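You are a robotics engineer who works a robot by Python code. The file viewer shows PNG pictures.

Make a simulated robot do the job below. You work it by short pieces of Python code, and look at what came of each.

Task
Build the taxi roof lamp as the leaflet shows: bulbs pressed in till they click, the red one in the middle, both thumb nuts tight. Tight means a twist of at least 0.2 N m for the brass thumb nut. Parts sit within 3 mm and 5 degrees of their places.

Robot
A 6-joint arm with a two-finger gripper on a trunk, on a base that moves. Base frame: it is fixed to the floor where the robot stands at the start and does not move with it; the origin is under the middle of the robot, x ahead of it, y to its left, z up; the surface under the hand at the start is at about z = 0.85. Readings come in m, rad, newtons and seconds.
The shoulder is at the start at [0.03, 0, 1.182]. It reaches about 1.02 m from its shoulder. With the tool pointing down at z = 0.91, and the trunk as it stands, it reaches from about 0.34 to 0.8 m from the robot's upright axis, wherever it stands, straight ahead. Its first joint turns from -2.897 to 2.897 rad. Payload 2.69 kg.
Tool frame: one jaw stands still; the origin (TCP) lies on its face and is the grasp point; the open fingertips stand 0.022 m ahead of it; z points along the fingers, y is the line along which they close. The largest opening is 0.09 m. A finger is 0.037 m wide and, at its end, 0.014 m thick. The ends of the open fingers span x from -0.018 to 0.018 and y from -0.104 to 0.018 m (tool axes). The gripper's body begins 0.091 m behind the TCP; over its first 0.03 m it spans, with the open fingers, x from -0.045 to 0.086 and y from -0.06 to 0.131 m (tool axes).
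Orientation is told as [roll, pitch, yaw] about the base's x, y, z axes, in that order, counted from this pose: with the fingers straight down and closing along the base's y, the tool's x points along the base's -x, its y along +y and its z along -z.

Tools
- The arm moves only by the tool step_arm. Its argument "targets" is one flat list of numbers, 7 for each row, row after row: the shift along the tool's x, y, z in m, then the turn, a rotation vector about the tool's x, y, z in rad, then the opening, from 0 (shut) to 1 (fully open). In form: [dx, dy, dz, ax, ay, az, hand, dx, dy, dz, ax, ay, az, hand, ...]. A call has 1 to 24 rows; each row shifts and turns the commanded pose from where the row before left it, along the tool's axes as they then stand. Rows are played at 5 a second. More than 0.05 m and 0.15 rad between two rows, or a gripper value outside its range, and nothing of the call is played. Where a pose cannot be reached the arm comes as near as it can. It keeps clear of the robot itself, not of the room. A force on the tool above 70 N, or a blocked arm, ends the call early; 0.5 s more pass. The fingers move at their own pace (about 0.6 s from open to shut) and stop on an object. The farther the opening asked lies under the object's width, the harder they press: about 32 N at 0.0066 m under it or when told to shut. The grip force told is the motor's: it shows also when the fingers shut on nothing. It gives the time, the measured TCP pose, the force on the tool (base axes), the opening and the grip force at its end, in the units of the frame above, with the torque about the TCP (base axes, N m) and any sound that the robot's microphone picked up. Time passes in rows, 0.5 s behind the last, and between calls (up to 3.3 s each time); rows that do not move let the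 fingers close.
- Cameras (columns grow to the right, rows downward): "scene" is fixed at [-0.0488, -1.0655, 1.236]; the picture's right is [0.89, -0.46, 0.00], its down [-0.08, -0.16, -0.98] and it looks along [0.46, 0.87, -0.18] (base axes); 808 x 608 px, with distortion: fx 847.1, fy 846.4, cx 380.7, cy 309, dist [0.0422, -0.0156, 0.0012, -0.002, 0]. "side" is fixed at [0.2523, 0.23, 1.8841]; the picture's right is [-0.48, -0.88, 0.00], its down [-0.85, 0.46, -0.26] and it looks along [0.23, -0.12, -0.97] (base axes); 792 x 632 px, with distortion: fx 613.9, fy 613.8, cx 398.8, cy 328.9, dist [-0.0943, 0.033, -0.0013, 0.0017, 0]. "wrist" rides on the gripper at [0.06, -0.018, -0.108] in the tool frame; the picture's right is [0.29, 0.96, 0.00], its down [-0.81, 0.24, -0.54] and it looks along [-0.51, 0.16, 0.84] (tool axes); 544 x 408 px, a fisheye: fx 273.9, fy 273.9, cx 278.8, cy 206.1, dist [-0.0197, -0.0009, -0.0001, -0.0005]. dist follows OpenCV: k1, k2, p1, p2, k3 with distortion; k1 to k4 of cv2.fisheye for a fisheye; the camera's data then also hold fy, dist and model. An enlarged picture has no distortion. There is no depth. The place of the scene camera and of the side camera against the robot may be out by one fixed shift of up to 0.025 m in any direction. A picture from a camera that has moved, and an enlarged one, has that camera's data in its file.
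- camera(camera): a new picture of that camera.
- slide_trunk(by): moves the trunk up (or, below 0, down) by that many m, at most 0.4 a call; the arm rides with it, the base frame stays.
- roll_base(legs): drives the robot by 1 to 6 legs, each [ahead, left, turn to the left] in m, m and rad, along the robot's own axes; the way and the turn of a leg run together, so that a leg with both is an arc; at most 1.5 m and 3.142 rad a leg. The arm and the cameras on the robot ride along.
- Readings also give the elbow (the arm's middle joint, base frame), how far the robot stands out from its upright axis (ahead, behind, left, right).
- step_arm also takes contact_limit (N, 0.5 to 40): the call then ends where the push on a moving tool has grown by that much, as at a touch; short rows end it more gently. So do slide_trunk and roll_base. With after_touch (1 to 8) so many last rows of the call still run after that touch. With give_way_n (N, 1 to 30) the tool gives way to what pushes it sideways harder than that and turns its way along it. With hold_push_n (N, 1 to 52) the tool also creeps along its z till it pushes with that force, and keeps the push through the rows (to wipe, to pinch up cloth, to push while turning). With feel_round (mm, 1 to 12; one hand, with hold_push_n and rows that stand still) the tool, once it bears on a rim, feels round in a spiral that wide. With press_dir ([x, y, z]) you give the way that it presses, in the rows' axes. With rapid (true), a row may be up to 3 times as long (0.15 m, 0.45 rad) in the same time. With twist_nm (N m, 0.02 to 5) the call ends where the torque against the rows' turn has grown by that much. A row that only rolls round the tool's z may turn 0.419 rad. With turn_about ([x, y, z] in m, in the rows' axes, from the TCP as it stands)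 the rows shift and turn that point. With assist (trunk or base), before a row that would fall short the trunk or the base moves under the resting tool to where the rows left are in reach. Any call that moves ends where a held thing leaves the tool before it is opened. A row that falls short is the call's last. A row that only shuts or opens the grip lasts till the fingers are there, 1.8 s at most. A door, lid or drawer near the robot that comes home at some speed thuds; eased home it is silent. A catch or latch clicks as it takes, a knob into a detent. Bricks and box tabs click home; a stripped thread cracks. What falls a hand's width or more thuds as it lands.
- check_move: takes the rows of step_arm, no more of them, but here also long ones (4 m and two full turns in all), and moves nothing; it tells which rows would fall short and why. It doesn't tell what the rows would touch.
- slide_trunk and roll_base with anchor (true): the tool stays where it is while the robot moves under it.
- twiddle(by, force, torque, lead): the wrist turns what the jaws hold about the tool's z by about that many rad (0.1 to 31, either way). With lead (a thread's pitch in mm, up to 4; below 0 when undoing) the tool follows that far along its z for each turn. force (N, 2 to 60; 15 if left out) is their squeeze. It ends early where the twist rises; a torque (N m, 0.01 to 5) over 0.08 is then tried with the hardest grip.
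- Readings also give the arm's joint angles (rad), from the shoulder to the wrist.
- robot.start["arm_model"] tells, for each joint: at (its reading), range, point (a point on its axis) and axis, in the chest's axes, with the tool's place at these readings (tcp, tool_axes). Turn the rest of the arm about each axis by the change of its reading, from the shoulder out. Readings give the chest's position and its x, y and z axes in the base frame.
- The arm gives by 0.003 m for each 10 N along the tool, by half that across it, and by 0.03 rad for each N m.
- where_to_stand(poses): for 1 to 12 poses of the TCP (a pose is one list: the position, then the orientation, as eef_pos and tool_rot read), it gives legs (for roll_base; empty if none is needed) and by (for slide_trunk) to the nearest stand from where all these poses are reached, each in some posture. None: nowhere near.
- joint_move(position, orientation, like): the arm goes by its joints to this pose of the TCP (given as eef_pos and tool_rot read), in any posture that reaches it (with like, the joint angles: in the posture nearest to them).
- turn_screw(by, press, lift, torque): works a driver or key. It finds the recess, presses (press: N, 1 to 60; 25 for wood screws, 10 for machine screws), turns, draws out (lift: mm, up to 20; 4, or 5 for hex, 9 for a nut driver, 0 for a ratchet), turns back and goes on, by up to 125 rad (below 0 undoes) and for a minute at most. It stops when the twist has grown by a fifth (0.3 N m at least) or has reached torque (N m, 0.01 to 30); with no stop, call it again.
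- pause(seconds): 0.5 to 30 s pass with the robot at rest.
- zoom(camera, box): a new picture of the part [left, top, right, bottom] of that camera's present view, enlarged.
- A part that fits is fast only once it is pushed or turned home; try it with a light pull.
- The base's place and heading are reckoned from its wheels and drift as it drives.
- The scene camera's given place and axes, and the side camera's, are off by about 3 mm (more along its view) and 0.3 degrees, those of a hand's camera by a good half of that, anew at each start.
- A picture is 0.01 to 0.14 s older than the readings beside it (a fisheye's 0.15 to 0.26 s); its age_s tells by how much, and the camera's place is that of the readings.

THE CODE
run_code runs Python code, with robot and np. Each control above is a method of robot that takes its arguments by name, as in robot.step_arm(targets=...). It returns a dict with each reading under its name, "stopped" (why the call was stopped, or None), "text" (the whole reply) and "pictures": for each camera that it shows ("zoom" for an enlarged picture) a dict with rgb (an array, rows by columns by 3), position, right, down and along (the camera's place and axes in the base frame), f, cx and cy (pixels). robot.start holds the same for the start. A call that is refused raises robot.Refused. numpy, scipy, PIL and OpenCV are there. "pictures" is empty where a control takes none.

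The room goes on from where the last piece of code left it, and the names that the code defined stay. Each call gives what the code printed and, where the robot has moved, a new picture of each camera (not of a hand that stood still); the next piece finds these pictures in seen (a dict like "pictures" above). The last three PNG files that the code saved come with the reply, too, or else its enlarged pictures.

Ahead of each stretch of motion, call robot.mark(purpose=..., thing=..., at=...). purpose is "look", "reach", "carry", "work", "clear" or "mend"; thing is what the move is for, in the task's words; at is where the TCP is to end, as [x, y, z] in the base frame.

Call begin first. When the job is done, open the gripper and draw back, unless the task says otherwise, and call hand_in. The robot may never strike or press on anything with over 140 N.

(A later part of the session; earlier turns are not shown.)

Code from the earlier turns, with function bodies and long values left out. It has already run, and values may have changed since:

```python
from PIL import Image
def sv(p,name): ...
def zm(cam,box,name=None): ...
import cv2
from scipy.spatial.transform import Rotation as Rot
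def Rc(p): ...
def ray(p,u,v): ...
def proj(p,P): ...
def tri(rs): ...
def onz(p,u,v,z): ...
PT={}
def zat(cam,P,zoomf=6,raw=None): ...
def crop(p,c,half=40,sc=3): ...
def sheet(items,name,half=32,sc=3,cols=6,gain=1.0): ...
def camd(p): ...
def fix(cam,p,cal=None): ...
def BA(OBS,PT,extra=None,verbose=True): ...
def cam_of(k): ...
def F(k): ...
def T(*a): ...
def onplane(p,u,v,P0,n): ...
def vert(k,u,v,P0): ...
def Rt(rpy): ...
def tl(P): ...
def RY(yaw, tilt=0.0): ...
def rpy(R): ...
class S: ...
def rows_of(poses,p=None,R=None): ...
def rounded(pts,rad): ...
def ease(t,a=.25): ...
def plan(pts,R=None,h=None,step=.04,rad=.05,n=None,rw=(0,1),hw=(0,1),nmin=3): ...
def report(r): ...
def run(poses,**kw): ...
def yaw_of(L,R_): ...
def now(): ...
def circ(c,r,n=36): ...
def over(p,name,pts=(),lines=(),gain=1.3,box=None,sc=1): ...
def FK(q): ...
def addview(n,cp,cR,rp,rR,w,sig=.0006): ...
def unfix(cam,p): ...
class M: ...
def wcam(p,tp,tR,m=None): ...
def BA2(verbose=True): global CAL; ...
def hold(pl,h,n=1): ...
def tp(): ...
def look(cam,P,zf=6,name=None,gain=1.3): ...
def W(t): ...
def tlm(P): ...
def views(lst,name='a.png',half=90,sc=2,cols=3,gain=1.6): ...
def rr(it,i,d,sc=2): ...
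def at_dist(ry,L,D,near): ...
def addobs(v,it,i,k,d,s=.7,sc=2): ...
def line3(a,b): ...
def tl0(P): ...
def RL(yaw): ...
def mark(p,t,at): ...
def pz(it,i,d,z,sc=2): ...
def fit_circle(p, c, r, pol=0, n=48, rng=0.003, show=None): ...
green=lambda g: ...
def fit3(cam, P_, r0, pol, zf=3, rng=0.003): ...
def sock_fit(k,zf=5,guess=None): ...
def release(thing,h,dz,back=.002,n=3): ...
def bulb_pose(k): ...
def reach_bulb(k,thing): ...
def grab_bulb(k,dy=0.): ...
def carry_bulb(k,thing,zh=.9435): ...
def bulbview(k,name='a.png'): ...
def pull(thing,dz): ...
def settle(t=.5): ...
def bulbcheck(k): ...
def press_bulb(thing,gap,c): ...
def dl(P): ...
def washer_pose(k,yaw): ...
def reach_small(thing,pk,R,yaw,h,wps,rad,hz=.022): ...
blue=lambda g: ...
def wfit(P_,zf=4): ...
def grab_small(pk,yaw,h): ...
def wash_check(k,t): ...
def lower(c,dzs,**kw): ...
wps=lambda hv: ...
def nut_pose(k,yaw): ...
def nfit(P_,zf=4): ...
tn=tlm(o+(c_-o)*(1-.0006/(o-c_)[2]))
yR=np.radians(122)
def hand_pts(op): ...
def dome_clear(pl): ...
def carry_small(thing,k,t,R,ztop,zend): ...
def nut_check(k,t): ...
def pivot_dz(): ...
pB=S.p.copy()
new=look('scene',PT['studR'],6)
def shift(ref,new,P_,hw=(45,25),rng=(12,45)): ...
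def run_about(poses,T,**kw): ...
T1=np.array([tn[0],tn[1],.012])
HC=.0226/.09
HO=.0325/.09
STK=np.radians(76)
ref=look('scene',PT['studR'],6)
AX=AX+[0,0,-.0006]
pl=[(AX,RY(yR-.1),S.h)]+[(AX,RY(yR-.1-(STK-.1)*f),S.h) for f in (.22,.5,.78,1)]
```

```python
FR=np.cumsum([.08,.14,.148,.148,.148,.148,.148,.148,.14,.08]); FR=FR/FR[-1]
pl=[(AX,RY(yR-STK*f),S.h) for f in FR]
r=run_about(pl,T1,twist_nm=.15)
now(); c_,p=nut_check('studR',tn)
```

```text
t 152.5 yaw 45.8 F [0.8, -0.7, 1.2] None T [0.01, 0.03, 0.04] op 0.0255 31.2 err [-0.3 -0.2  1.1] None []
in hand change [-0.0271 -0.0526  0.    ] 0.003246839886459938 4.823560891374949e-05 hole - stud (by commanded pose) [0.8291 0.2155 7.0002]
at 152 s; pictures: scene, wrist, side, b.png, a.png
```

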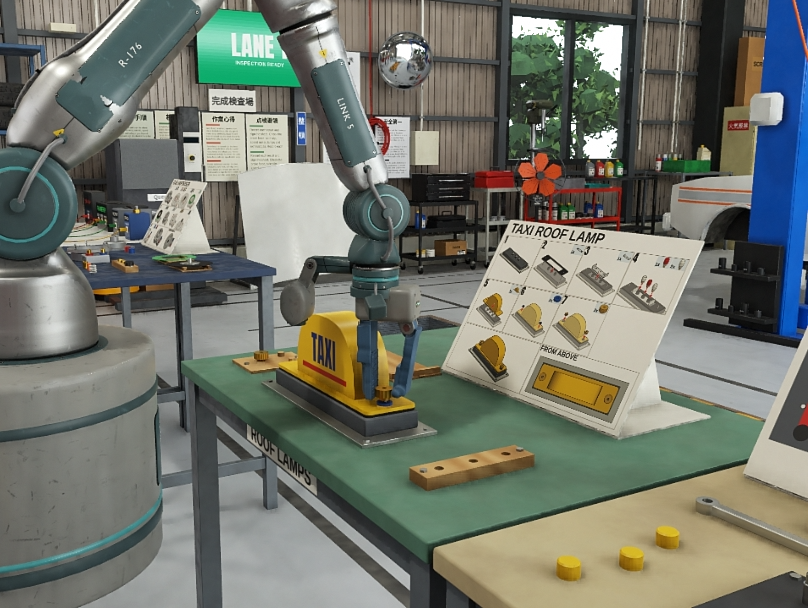

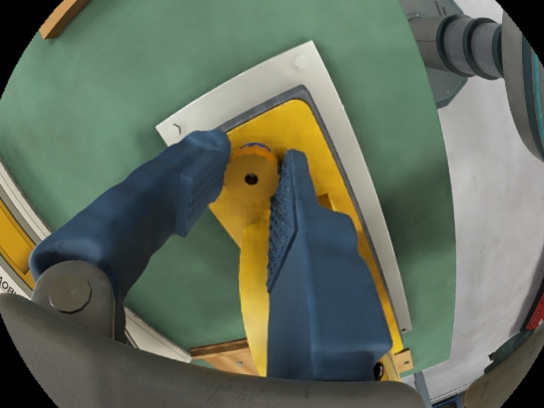

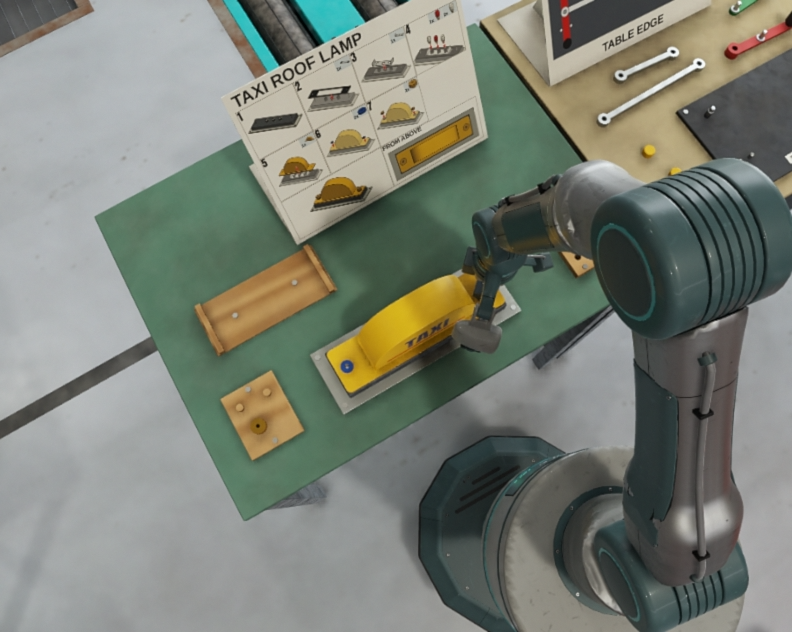

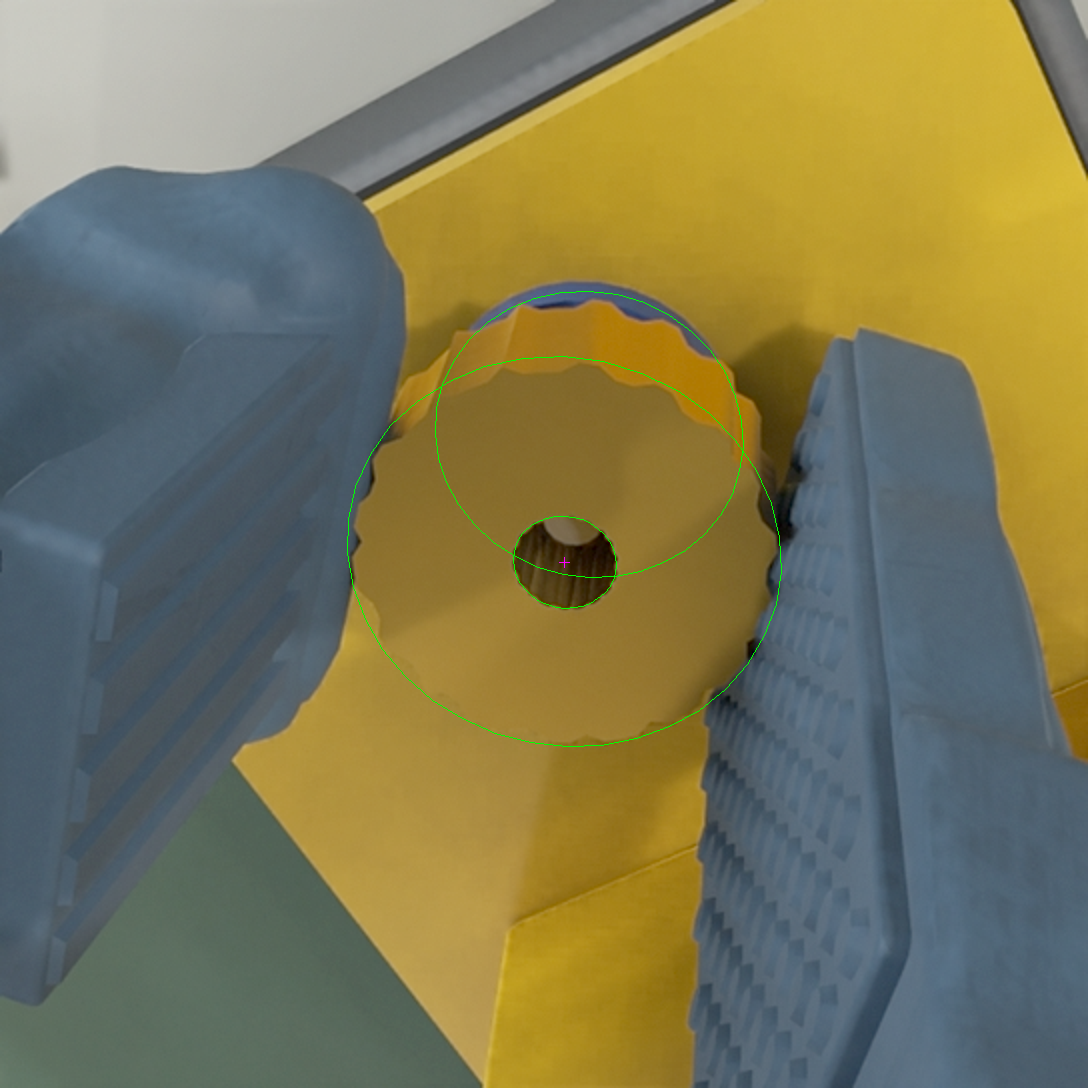

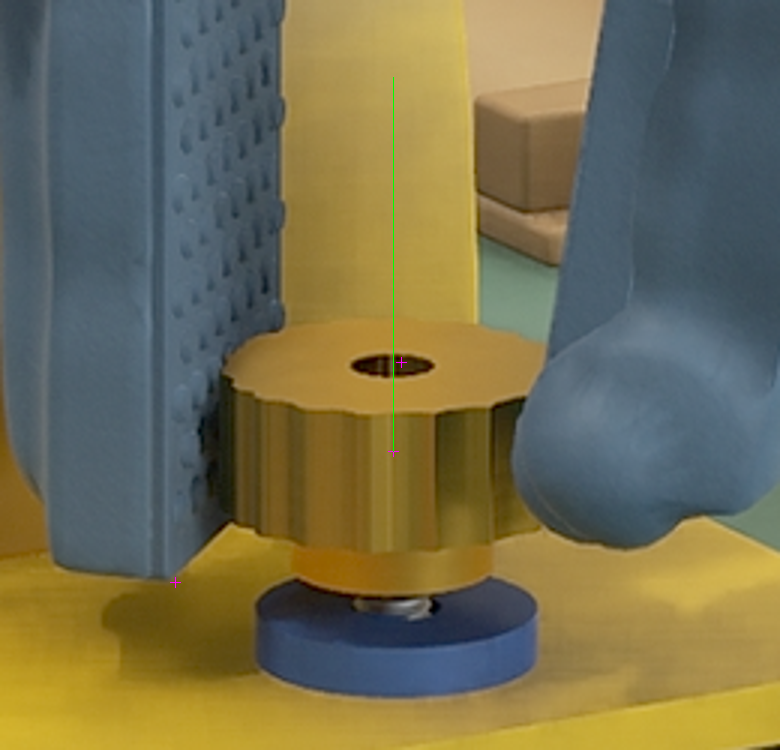

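```python
def nut_z(k,zg):
    # height of the nut's top from its bore in the scene picture
    P_=np.r_[PT[k][:2],zg]; p=look('scene',P_,6); u,v=proj(p,P_).round().astype(int)
    g=p['rgb'][v-9:v+10,u-18:u+19].astype(float).sum(2); w=np.clip(np.median(g)*.8-g,0,None)
    vv=(w.sum(1)@np.arange(v-9,v+10))/w.sum(); n=P_-p['position']; n[2]=0
    return onplane(p,u,vv,P_,n)[2]
T0=np.array([0,-.0136,.012])
def regrip(y0,dz,hc=HC):
    global AX
    y1=rpy(S.R)[2]; P0=S.p+S.R@T0; s=RY((y0+y1)/2)[:,1]*.0026; AX=AX+[0,0,-dz]
    ws=[.75,1,1,1,1,1,1,1,.75,0]
    pl=[(P0,S.R,HO)]+[(P0+(AX-P0)*f+s*w,RY(y1+(y0-y1)*f),HO) for f,w in zip(FR,ws)]+[(AX,RY(y0),hc)]
    return run_about(pl,T0)
def stroke(y0,lead=.001,tw=.1):
    global AX
    dz=np.array([0,0,-lead*STK/2/np.pi])
    r=run_about([(AX+dz*f,RY(y0-STK*f),S.h) for f in FR],T0,twist_nm=tw); AX=AX+dz
    return r
zn=nut_z('studR',.9142); print(zn)
for i in range(3):
    r=regrip(yR,.0006 if i==0 else 0)
    if r['stopped'] or np.linalg.norm(r['ft_force'])>8: break
    r=stroke(yR); zn=nut_z('studR',zn); print('nut top',round(zn,5))
    if r['stopped'] or np.linalg.norm(r['ft_force'])>8: break
now(); tn=tlm(np.r_[(AX+M.d)[:2],zn]); c_,p=nut_check('studR',tn)
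```

```text
0.9143800608461743
t 156.6 yaw 121.9 F [-0.4, -0.5, 0.9] None T [0.03, -0.05, 0.03] op 0.0255 12.2 err [ 0.3  1.  -1. ] None []
t 158.9 yaw 45.7 F [-0.1, -4.3, 0.3] None T [-0.04, -0.01, -0.02] op 0.0243 9.5 err [ 1.  -1.1 -2. ] None []
nut top 0.9142
t 162.6 yaw 122.0 F [-0.5, 0.4, 0.2] None T [-0.05, 0.02, -0.07] op 0.0261 10.7 err [-0.7 -0.3 -0.7] None []
t 165.0 yaw 45.6 F [-2.0, -5.1, -0.4] None T [-0.03, 0.02, 0.0] op 0.0257 15.1 err [-0.3 -0.4  0.2] None []
nut top 0.91397
t 168.7 yaw 122.1 F [-2.9, 1.2, 1.0] None T [0.01, 0.05, 0.0] op 0.0259 10.8 err [-0.6  0.7  0.2] None []
t 171.3 yaw 46.0 F [-2.4, -2.2, 1.1] None T [-0.01, -0.03, -0.03] op 0.0259 15.2 err [-0.7  0.9 -1.6] None []
nut top 0.91372
in hand change [ 0.252  -0.1163  0.    ] 0.003248777341241704 3.998720420161526e-05 hole - stud (by commanded pose) [1.152  0.1837 6.3353]
at 171 s; pictures: scene, wrist, side, b.png, a.png
```

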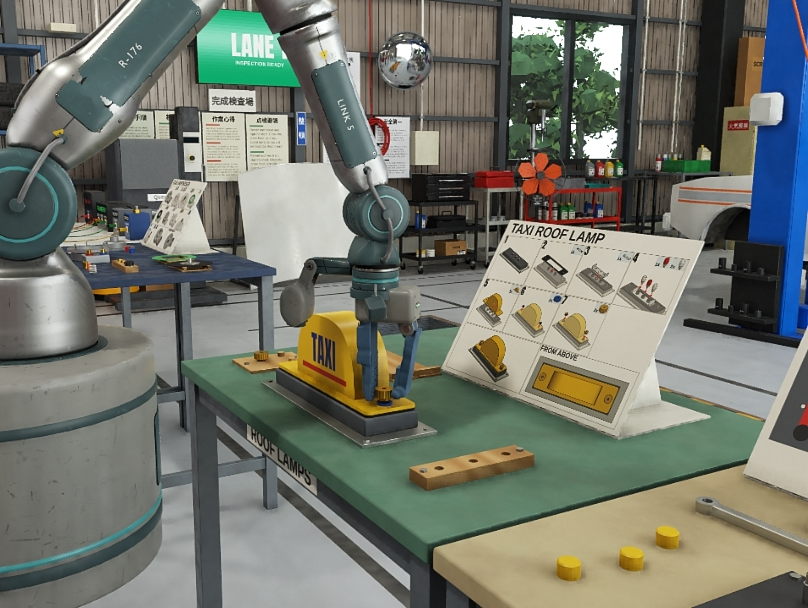

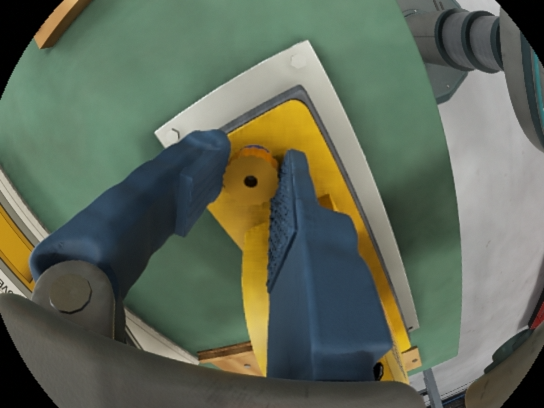

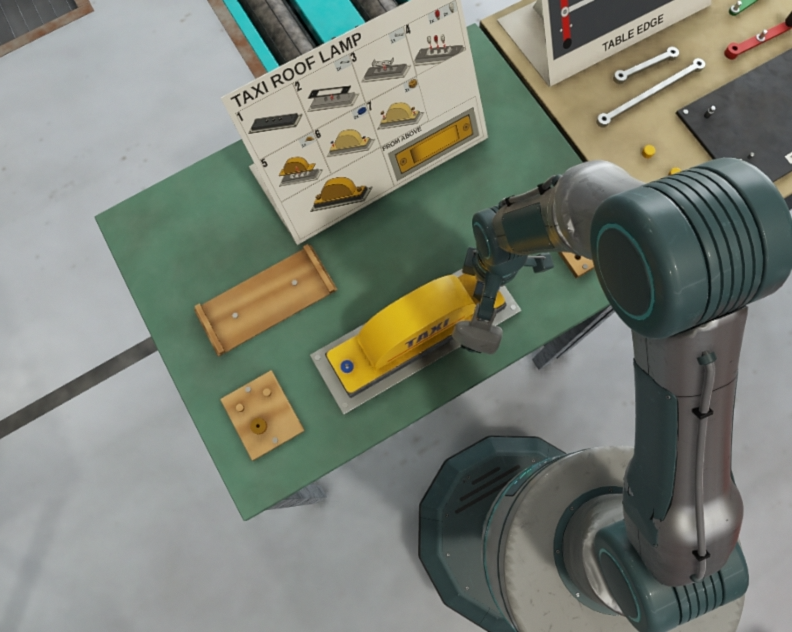

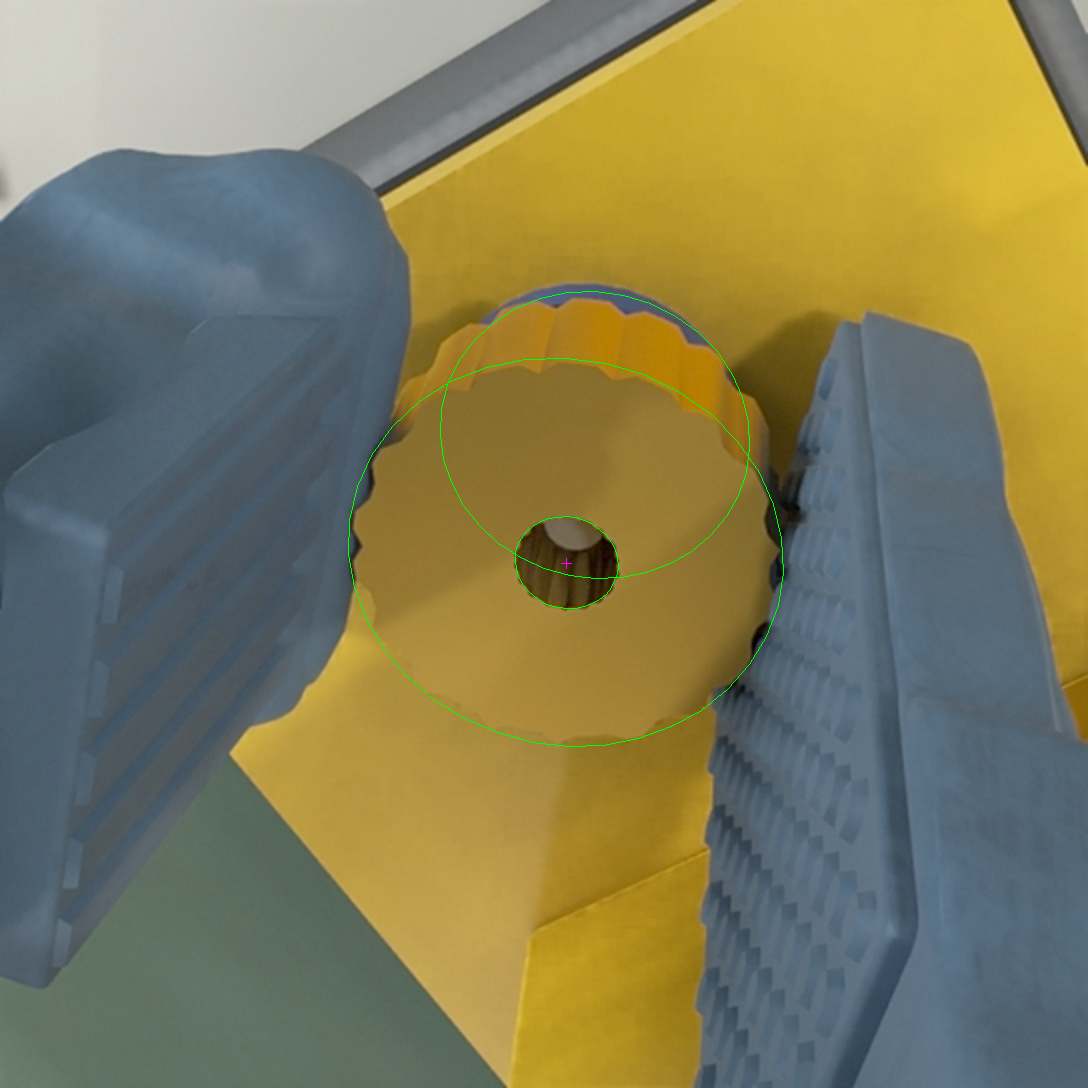

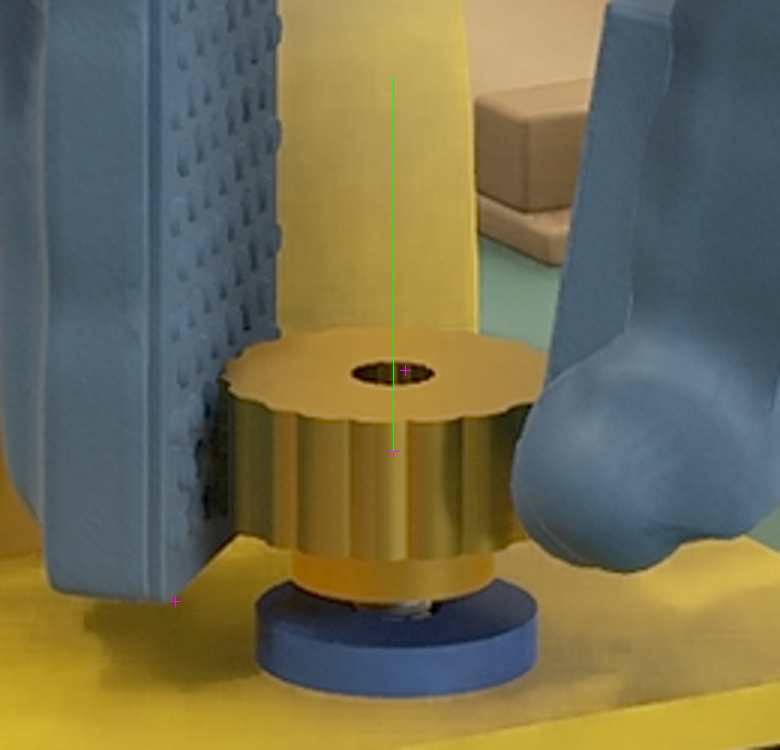

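```python
AX=AX+[-.0002,-.0003,0]
def resync():
    # after a stop in a stroke: the commanded yaw is where the tool got
    S.R=RY(S.last['tool_rot'][2]); S.p=AX-S.R@T0
for i in range(18):
    r=regrip(yR,0)
    if r['stopped'] or np.linalg.norm(r['ft_force'])>9: break
    r=stroke(yR)
    if r['stopped']: print(r['text']); resync(); break
    zo=zn; zn=nut_z('studR',zn); print('nut top',round(zn,5))
    if np.linalg.norm(r['ft_force'])>9 or r['torque'][2]>.12 or zo-zn<.00008: break
settle(); print(S.last['torque']); tn=tlm(np.r_[(AX+M.d)[:2],zn]); c_,p=nut_check('studR',tn)
```

```text
t 174.8 yaw 121.9 F [2.2, 1.8, 0.2] None T [-0.06, 0.03, -0.02] op 0.0248 8.9 err [0.9 1.3 0.5] None []
t 177.1 yaw 45.7 F [0.4, -1.1, 0.2] None T [-0.05, -0.01, 0.01] op 0.0245 9.1 err [1.5 0.1 0.1] None []
nut top 0.91352
t 180.4 yaw 121.9 F [0.2, 0.0, 0.3] None T [-0.01, 0.08, 0.01] op 0.0261 11.0 err [0.6 0.7 0.7] None []
t 182.8 yaw 45.5 F [-3.4, -2.3, 0.4] None T [-0.09, -0.02, -0.05] op 0.0254 15.1 err [-0.9 -0.4  0.2] None []
nut top 0.91334
t 186.9 yaw 122.3 F [-0.9, -0.1, -0.6] None T [-0.01, -0.02, -0.02] op 0.0259 15.9 err [ 0.5  0.1 -0.9] None []
t 189.3 yaw 45.6 F [-2.2, -1.9, 0.4] None T [-0.01, 0.0, -0.01] op 0.0259 15.2 err [ 0.1 -0.   0.1] None []
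nut top 0.91312
t 193.1 yaw 121.9 F [0.7, 2.8, 1.3] None T [-0.01, -0.01, 0.01] op 0.0246 11.7 err [-0.6  0.7  0.7] None []
t 195.5 yaw 45.7 F [-1.3, -4.1, 1.0] None T [-0.04, 0.01, -0.03] op 0.0245 10.6 err [-1.  -0.4  1.2] None []
nut top 0.9129
t 199.2 yaw 122.3 F [-0.3, -0.3, 0.5] None T [-0.03, 0.09, 0.01] op 0.0262 11.3 err [0.7 0.3 0.6] None []
t 201.6 yaw 45.6 F [-3.7, -0.9, 0.8] None T [0.01, 0.09, 0.01] op 0.0256 14.9 err [0.4 0.1 1.2] None []
nut top 0.9127
t 205.1 yaw 122.0 F [0.2, -0.3, 0.8] None T [-0.01, 0.01, -0.01] op 0.0261 15.4 err [1.5 0.4 1. ] None []
t 207.5 yaw 45.8 F [-3.4, 0.2, 2.4] None T [-0.01, 0.01, -0.01] op 0.0261 15.1 err [-0.6 -1.   0.3] None []
nut top 0.9125
t 211.1 yaw 122.3 F [1.3, 2.8, -0.4] None T [0.0, 0.04, 0.02] op 0.0251 12.0 err [0.9 0.  1. ] None []
t 213.6 yaw 45.8 F [-2.4, -2.0, 0.4] None T [0.01, 0.08, -0.06] op 0.0241 10.0 err [-0.5 -2.7  1.1] None []
nut top 0.91228
t 217.3 yaw 122.2 F [-0.2, -0.5, 0.5] None T [-0.03, 0.0, 0.02] op 0.0256 15.5 err [0.5 0.5 2.2] None []
t 219.7 yaw 45.6 F [-3.6, -3.0, 0.8] None T [-0.04, 0.0, -0.05] op 0.0256 14.6 err [-0.6 -0.5  0.3] None []
nut top 0.91207
t 223.6 yaw 122.2 F [0.3, 0.1, 0.1] None T [-0.02, 0.02, 0.0] op 0.0262 15.4 err [ 0.1 -0.9  2.7] None []
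t 226.8 yaw 45.9 F [-5.7, -1.4, 2.1] None T [0.03, 0.11, -0.02] op 0.0262 15.1 err [-0.9 -0.7  1.8] None []
nut top 0.91185
t 230.8 yaw 122.1 F [1.3, 2.2, 0.8] None T [-0.02, 0.04, -0.02] op 0.0248 11.6 err [ 1.2 -0.4  1.6] None []
t 233.2 yaw 45.8 F [-2.6, -3.9, 0.5] None T [-0.07, 0.08, 0.0] op 0.0246 11.0 err [-0.3 -1.   1.9] None []
nut top 0.91165
t 236.8 yaw 121.9 F [-0.1, -0.3, 0.9] None T [-0.05, 0.16, 0.01] op 0.026 15.3 err [ 0.6 -1.   3.2] None []
t 239.1 yaw 45.7 F [-5.7, -0.5, 1.3] None T [-0.03, 0.08, -0.01] op 0.0254 15.2 err [-0.3 -0.4  3.1] None []
nut top 0.91144
t 243.0 yaw 122.0 F [-0.2, -0.2, -0.1] None T [-0.06, 0.07, 0.02] op 0.0259 10.2 err [ 1.6 -0.3  4.3] None []
t 245.4 yaw 45.6 F [-5.0, -2.0, 0.2] None T [0.04, 0.19, -0.08] op 0.0258 14.6 err [-0.8 -2.   3.4] None []
nut top 0.91126
t 249.1 yaw 122.2 F [2.7, 0.7, -0.3] None T [-0.01, 0.03, 0.02] op 0.0249 7.8 err [ 1.8 -1.6  2.2] None []
t 251.5 yaw 45.6 F [-2.5, -1.3, -0.3] None T [-0.04, 0.1, 0.0] op 0.0242 7.8 err [-0.6 -1.5  2. ] None []
nut top 0.91104
t 255.1 yaw 121.9 F [1.8, 0.3, -0.1] None T [-0.07, 0.13, 0.0] op 0.026 15.5 err [ 0.5 -1.8  3.5] None []
t 257.3 yaw 46.0 F [-4.8, -2.8, -0.4] None T [0.04, 0.18, -0.04] op 0.0255 15.0 err [-1.2 -1.   2. ] None []
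nut top 0.91082
t 261.5 yaw 122.0 F [1.9, -0.3, 0.6] None T [-0.02, 0.08, -0.05] op 0.026 9.7 err [ 1.5 -1.   2.3] None []
t 263.9 yaw 45.7 F [-4.4, -0.5, 0.2] None T [0.06, 0.16, -0.03] op 0.0245 11.2 err [-0.6 -1.   2.2] None []
nut top 0.91065
t 267.4 yaw 122.2 F [-0.1, 0.1, -0.1] None T [-0.04, -0.02, -0.02] op 0.0261 15.4 err [ 2.1 -1.3  1.2] None []
t 269.1 yaw 96.0 F [-1.5, -0.3, 0.6] None T [0.03, 0.08, -0.03] op 0.0261 15.5 err [ -3.7 -12.9   3. ] stopped in row 4: the torque grew by the amount asked; the commanded pose is now the measured one []
clock: 269.1
eef_pos: [0.4615, -0.0717, 0.9202]
tool_rot: [0.004, -0.005, 1.676]
ft_force: [-1.5, -0.3, 0.6]
torque: [0.03, 0.08, -0.03]
opening: 0.0261
grip_force: 15.5
joint angles: [0.166, 0.6, 0.0, 2.168, 0.01, 0.375, -1.85]
elbow: [0.2892, -0.0433, 1.4931]
joints allow a turn about the tool's z of: [4.887, -1.047]
trunk travel left (down, up): [-0.251, 0.289]
robot x, y, heading: [-0.0011, -0.0024, -0.005]
stands out: [0.524, 0.27, 0.27, 0.27]
chest position: [0.0022, -0.0004, 1.1807]
chest axes: [[1.0, 0.0, -0.0027], [0.0001, 1.0, 0.0005], [0.0027, -0.0005, 1.0]]
stopped in row 4: the torque grew by the amount asked; the commanded pose is now the measured one
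rest [0.4615, -0.0718, 0.9202] [0.004, -0.004, 1.676] [-1.05, -0.76, 0.59]
[0.03, 0.06, -0.03]
in hand change [0.2646 0.7108 0.    ] 0.003155302545437682 5.330309183217315e-05 hole - stud (by commanded pose) [0.9646 0.7108 3.2637]
at 270 s; pictures: scene, wrist, side, b.png, a.png
```

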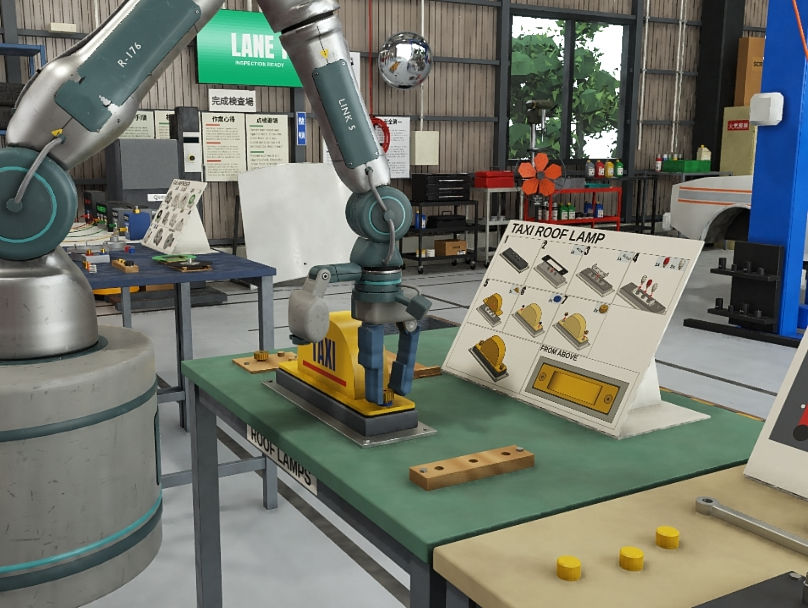

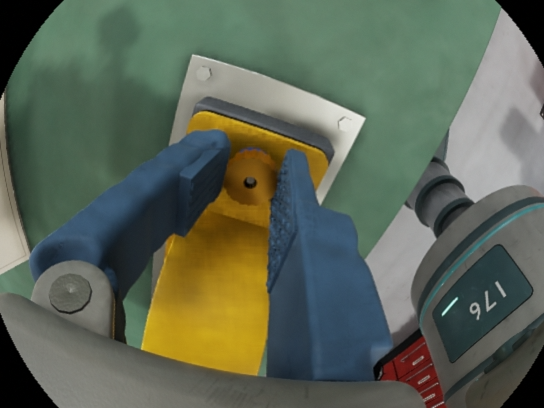

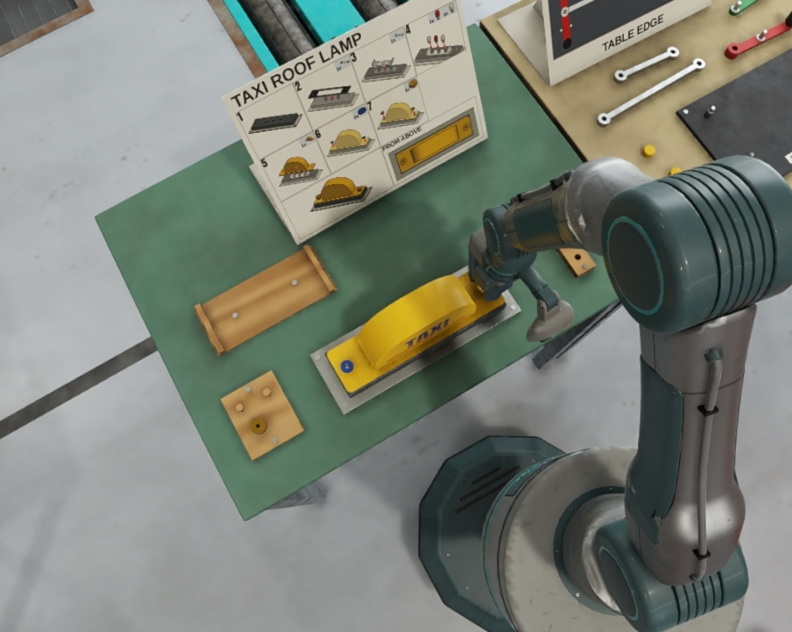

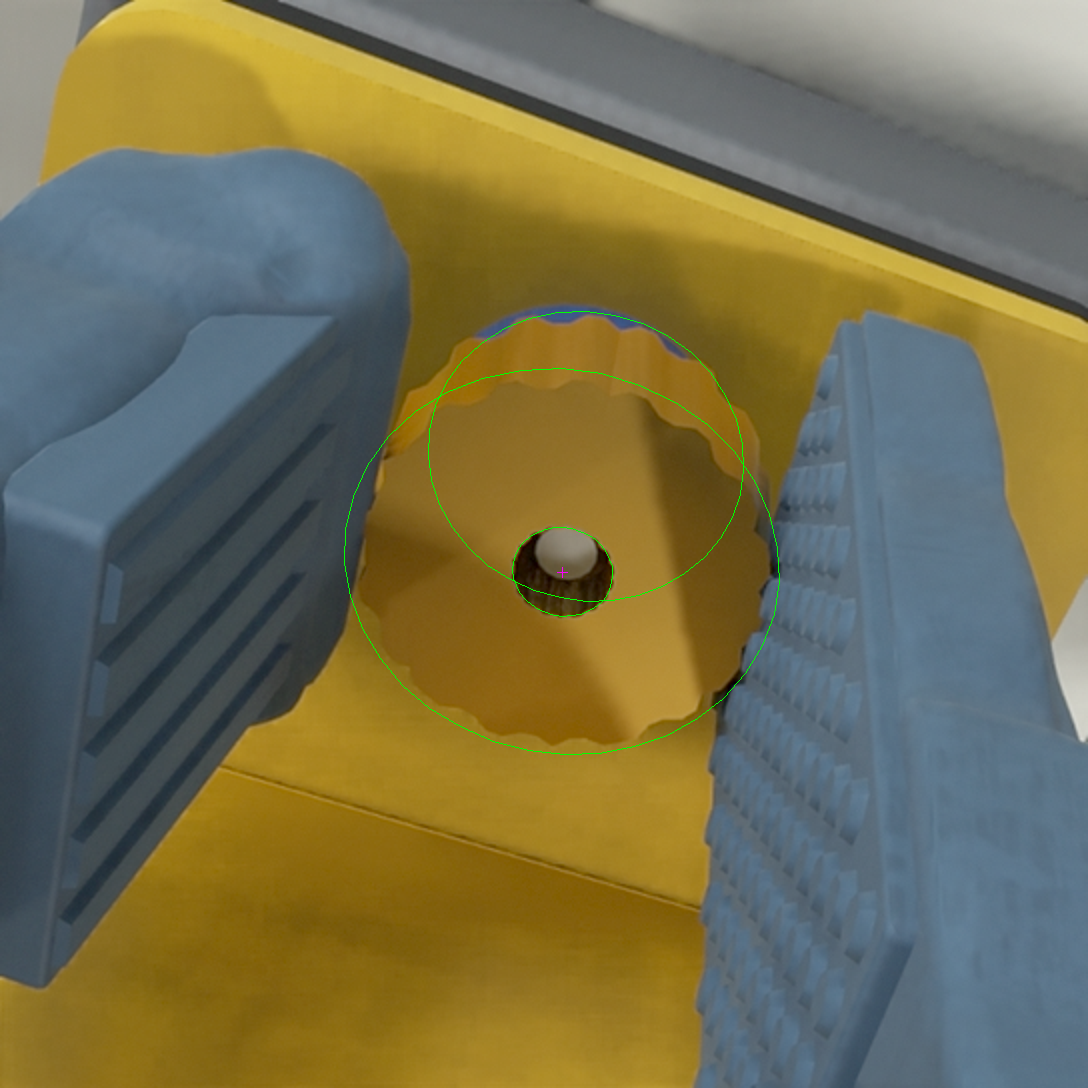

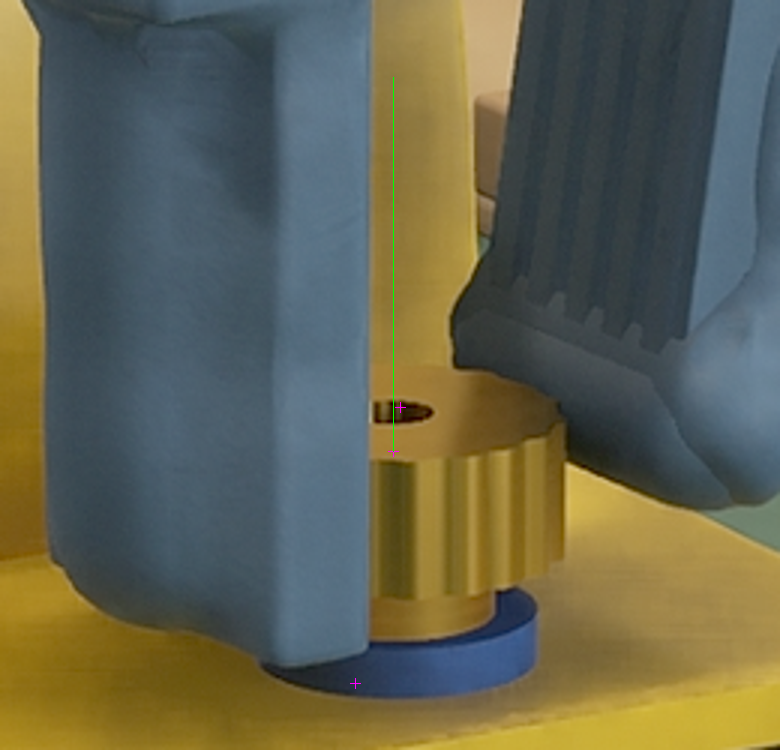

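```python
S.R=S.mR.copy(); S.p=AX-S.R@T0+[0,0,.0023]; AX=S.p+S.R@T0
def tau(r):
    F_=np.array(r.get('mean force') or r['ft_force']); return r['torque'][2]+np.cross(-(S.mR@T0),F_)[2]
def turn_more(a,n,h,tw,first=False):
    R=S.R.copy(); P_=S.p+S.R@T0
    pl=([(P_,R,h)] if first else [])+[(P_,R@Rot.from_euler('z',a*(i+1)/n).as_matrix(),h) for i in range(n)]
    r=run_about(pl,T0,twist_nm=tw); print('   twist about the nut',round(tau(r),3))
    if r['stopped']: S.R=S.mR.copy(); S.p=P_-S.R@T0
    return r
r=turn_more(.08,4,.017/.09,.33,True)
```

```text
t 271.1 yaw 92.1 F [-0.5, 1.1, 0.6] None T [0.01, -0.05, 0.07] op 0.0256 31.5 err [ 0.  -1.8  0.7] None []
   twist about the nut 0.055
at 271 s; pictures: scene, wrist, side
```

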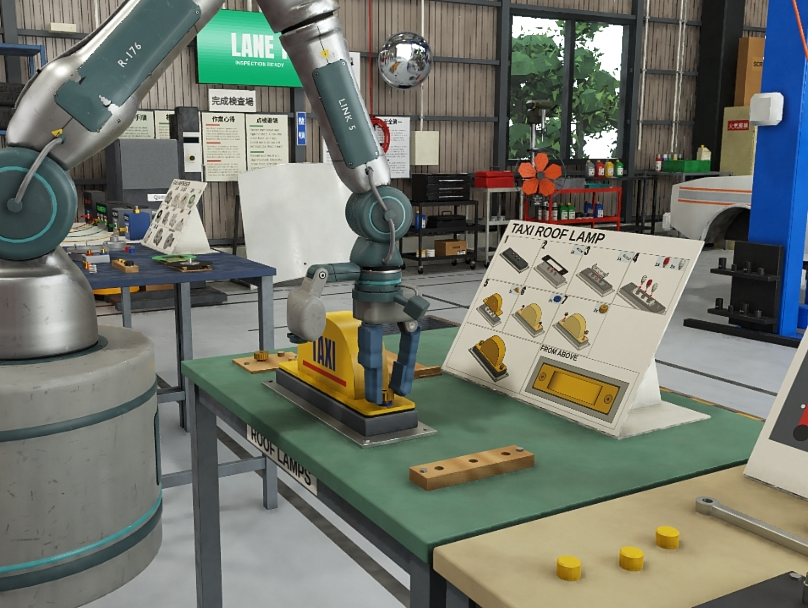

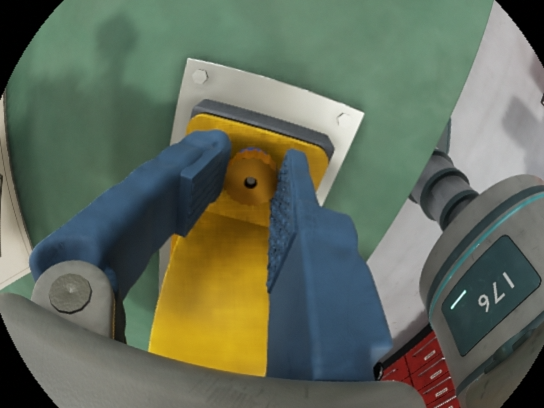

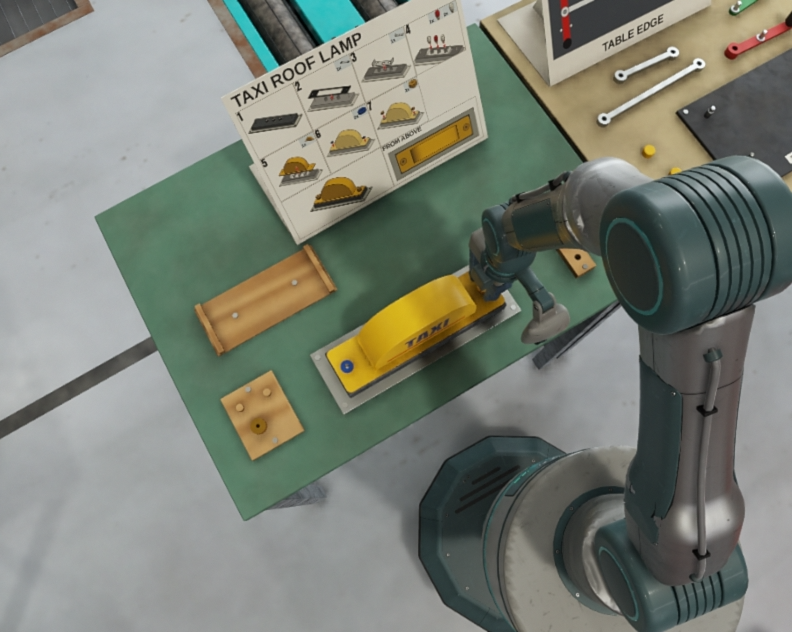

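```python
now(); NT=np.array([-.0007,-.0136,.0086])
w_a=look('wrist',W(NT),6)
r=turn_more(.6,20,S.h,.27); print(r['text'])
now(); w_b=look('wrist',W(NT),6)
def pair(a,b,name='a.png'):
    Image.fromarray((np.clip((np.hstack([a['rgb'],b['rgb']])/255.)**(1/1.5),0,1)*255).astype(np.uint8)).save(name)
pair(w_a,w_b)
```

```text
t 277.7 yaw 57.6 F [-3.5, -0.5, 0.5] None T [0.08, 0.2, 0.08] op 0.0256 30.6 err [-1.2 -1.4  0.1] None []
   twist about the nut 0.111
clock: 277.7
eef_pos: [0.4625, -0.0623, 0.9196]
tool_rot: [0.004, 0.003, 1.006]
ft_force: [-3.5, -0.5, 0.5]
torque: [0.08, 0.2, 0.08]
opening: 0.0256
grip_force: 30.6
joint angles: [0.141, 0.602, 0.0, 2.166, -0.003, 0.379, -1.143]
elbow: [0.291, -0.0373, 1.4957]
joints allow a turn about the tool's z of: [4.189, -1.745]
trunk travel left (down, up): [-0.251, 0.289]
robot x, y, heading: [-0.0011, -0.0024, -0.005]
stands out: [0.527, 0.27, 0.27, 0.27]
chest position: [0.0032, 0.0, 1.1805]
chest axes: [[1.0, 0.0, -0.0024], [0.0, 1.0, 0.0004], [0.0024, -0.0004, 1.0]]
at 278 s; pictures: scene, wrist, side, a.png
```

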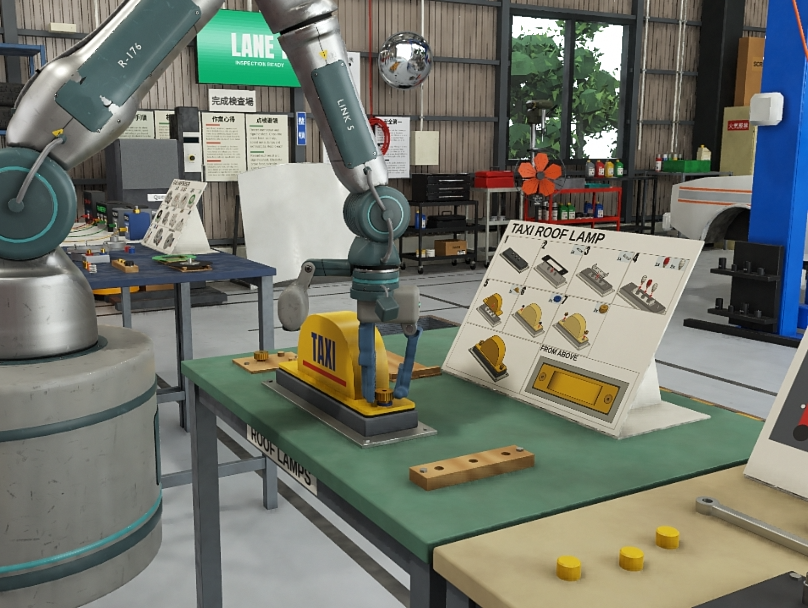

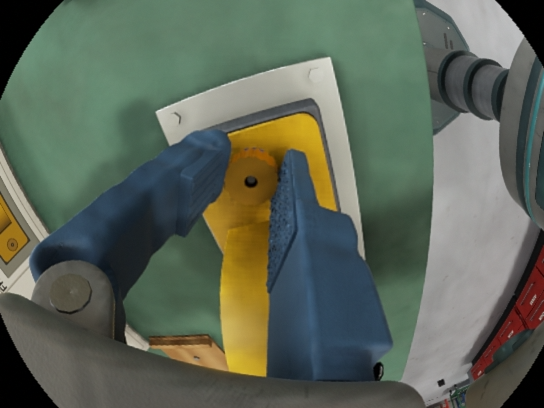

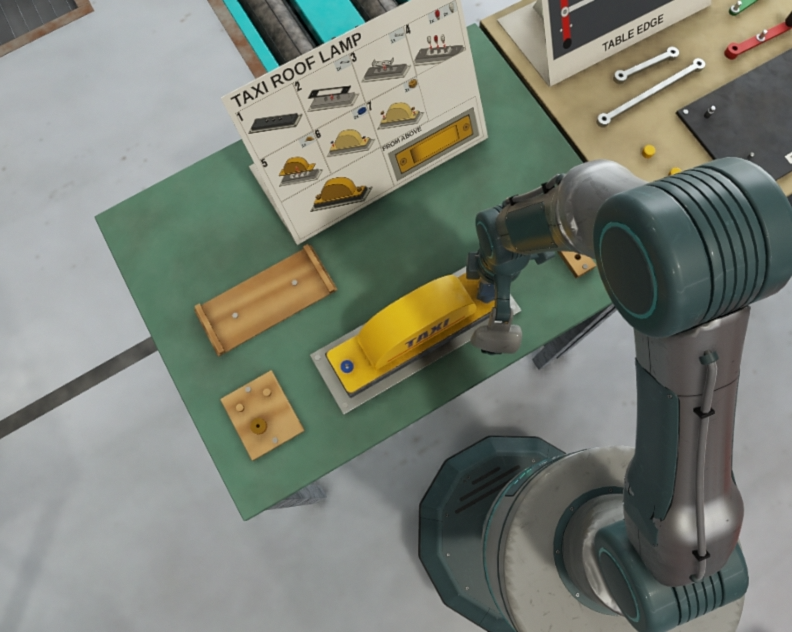

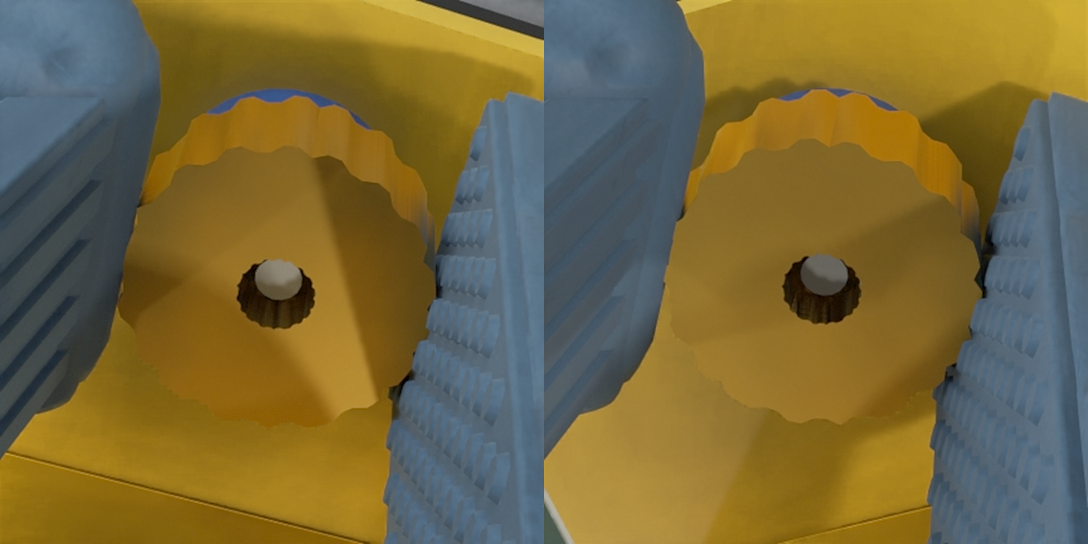

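```python
from scipy.ndimage import map_coordinates
print('nut top',nut_z('studR',.9105))
def phase(p,P_):
    best=None
    for dx in (-.001,0,.001):
        for dy in (-.001,0,.001):
            c2,r2,e2=fit_circle(p,P_+[dx,dy,0],.0032,1,rng=.0008); s_=e2+abs(r2-.0032)*.5
            if best is None or s_<best[0]: best=(s_,c2,r2)
    c=best[1]; th=np.radians(np.arange(0,360,.5)); rs=np.linspace(.0115,.0150,70)
    U=np.array([proj(p,c+np.c_[r*np.cos(th),r*np.sin(th),0*th]) for r in rs])
    im=np.stack([map_coordinates(p['rgb'][...,k].astype(float),[U[...,1],U[...,0]],order=1) for k in range(3)],-1)
    return im,best[2]
P_=np.r_[PT['studR'][:2],.9105]+[.0007,0,0]
ia,ra=phase(w_a,P_); ib,rb=phase(w_b,P_); print(ra,rb)
Image.fromarray((np.clip((np.vstack([ia,ib])/255.)**(1/1.5),0,1)*255).astype(np.uint8)).resize((1440,420),Image.BICUBIC).save('a.png')
for i in range(3):
    r=robot.pause(seconds=.5); print(r['torque'],r['mean force'],round(tau(r),3),r['tool_rot'])
now(); a=look('scene',PT['studR'],6); u,v=proj(a,PT['studR']).astype(int); over(a,'b.png',[W(PT['t_pad'])],box=(u-130,v-150,u+130,v+100),sc=3,gain=1.6)
```

```text
nut top 0.9105487135650208
0.0032303383047413876 0.0032590528447009135
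[-0.03, 0.18, 0.03] [-3.34, -0.83, 1.08] 0.064 [0.005, 0.003, 1.003]
[0.06, 0.14, 0.06] [-3.61, -1.01, 1.23] 0.098 [0.007, 0.005, 1.004]
[0.05, 0.17, 0.07] [-3.42, -1.09, 1.01] 0.107 [0.007, 0.005, 1.004]
at 279 s; pictures: scene, wrist, side, a.png, b.png
```

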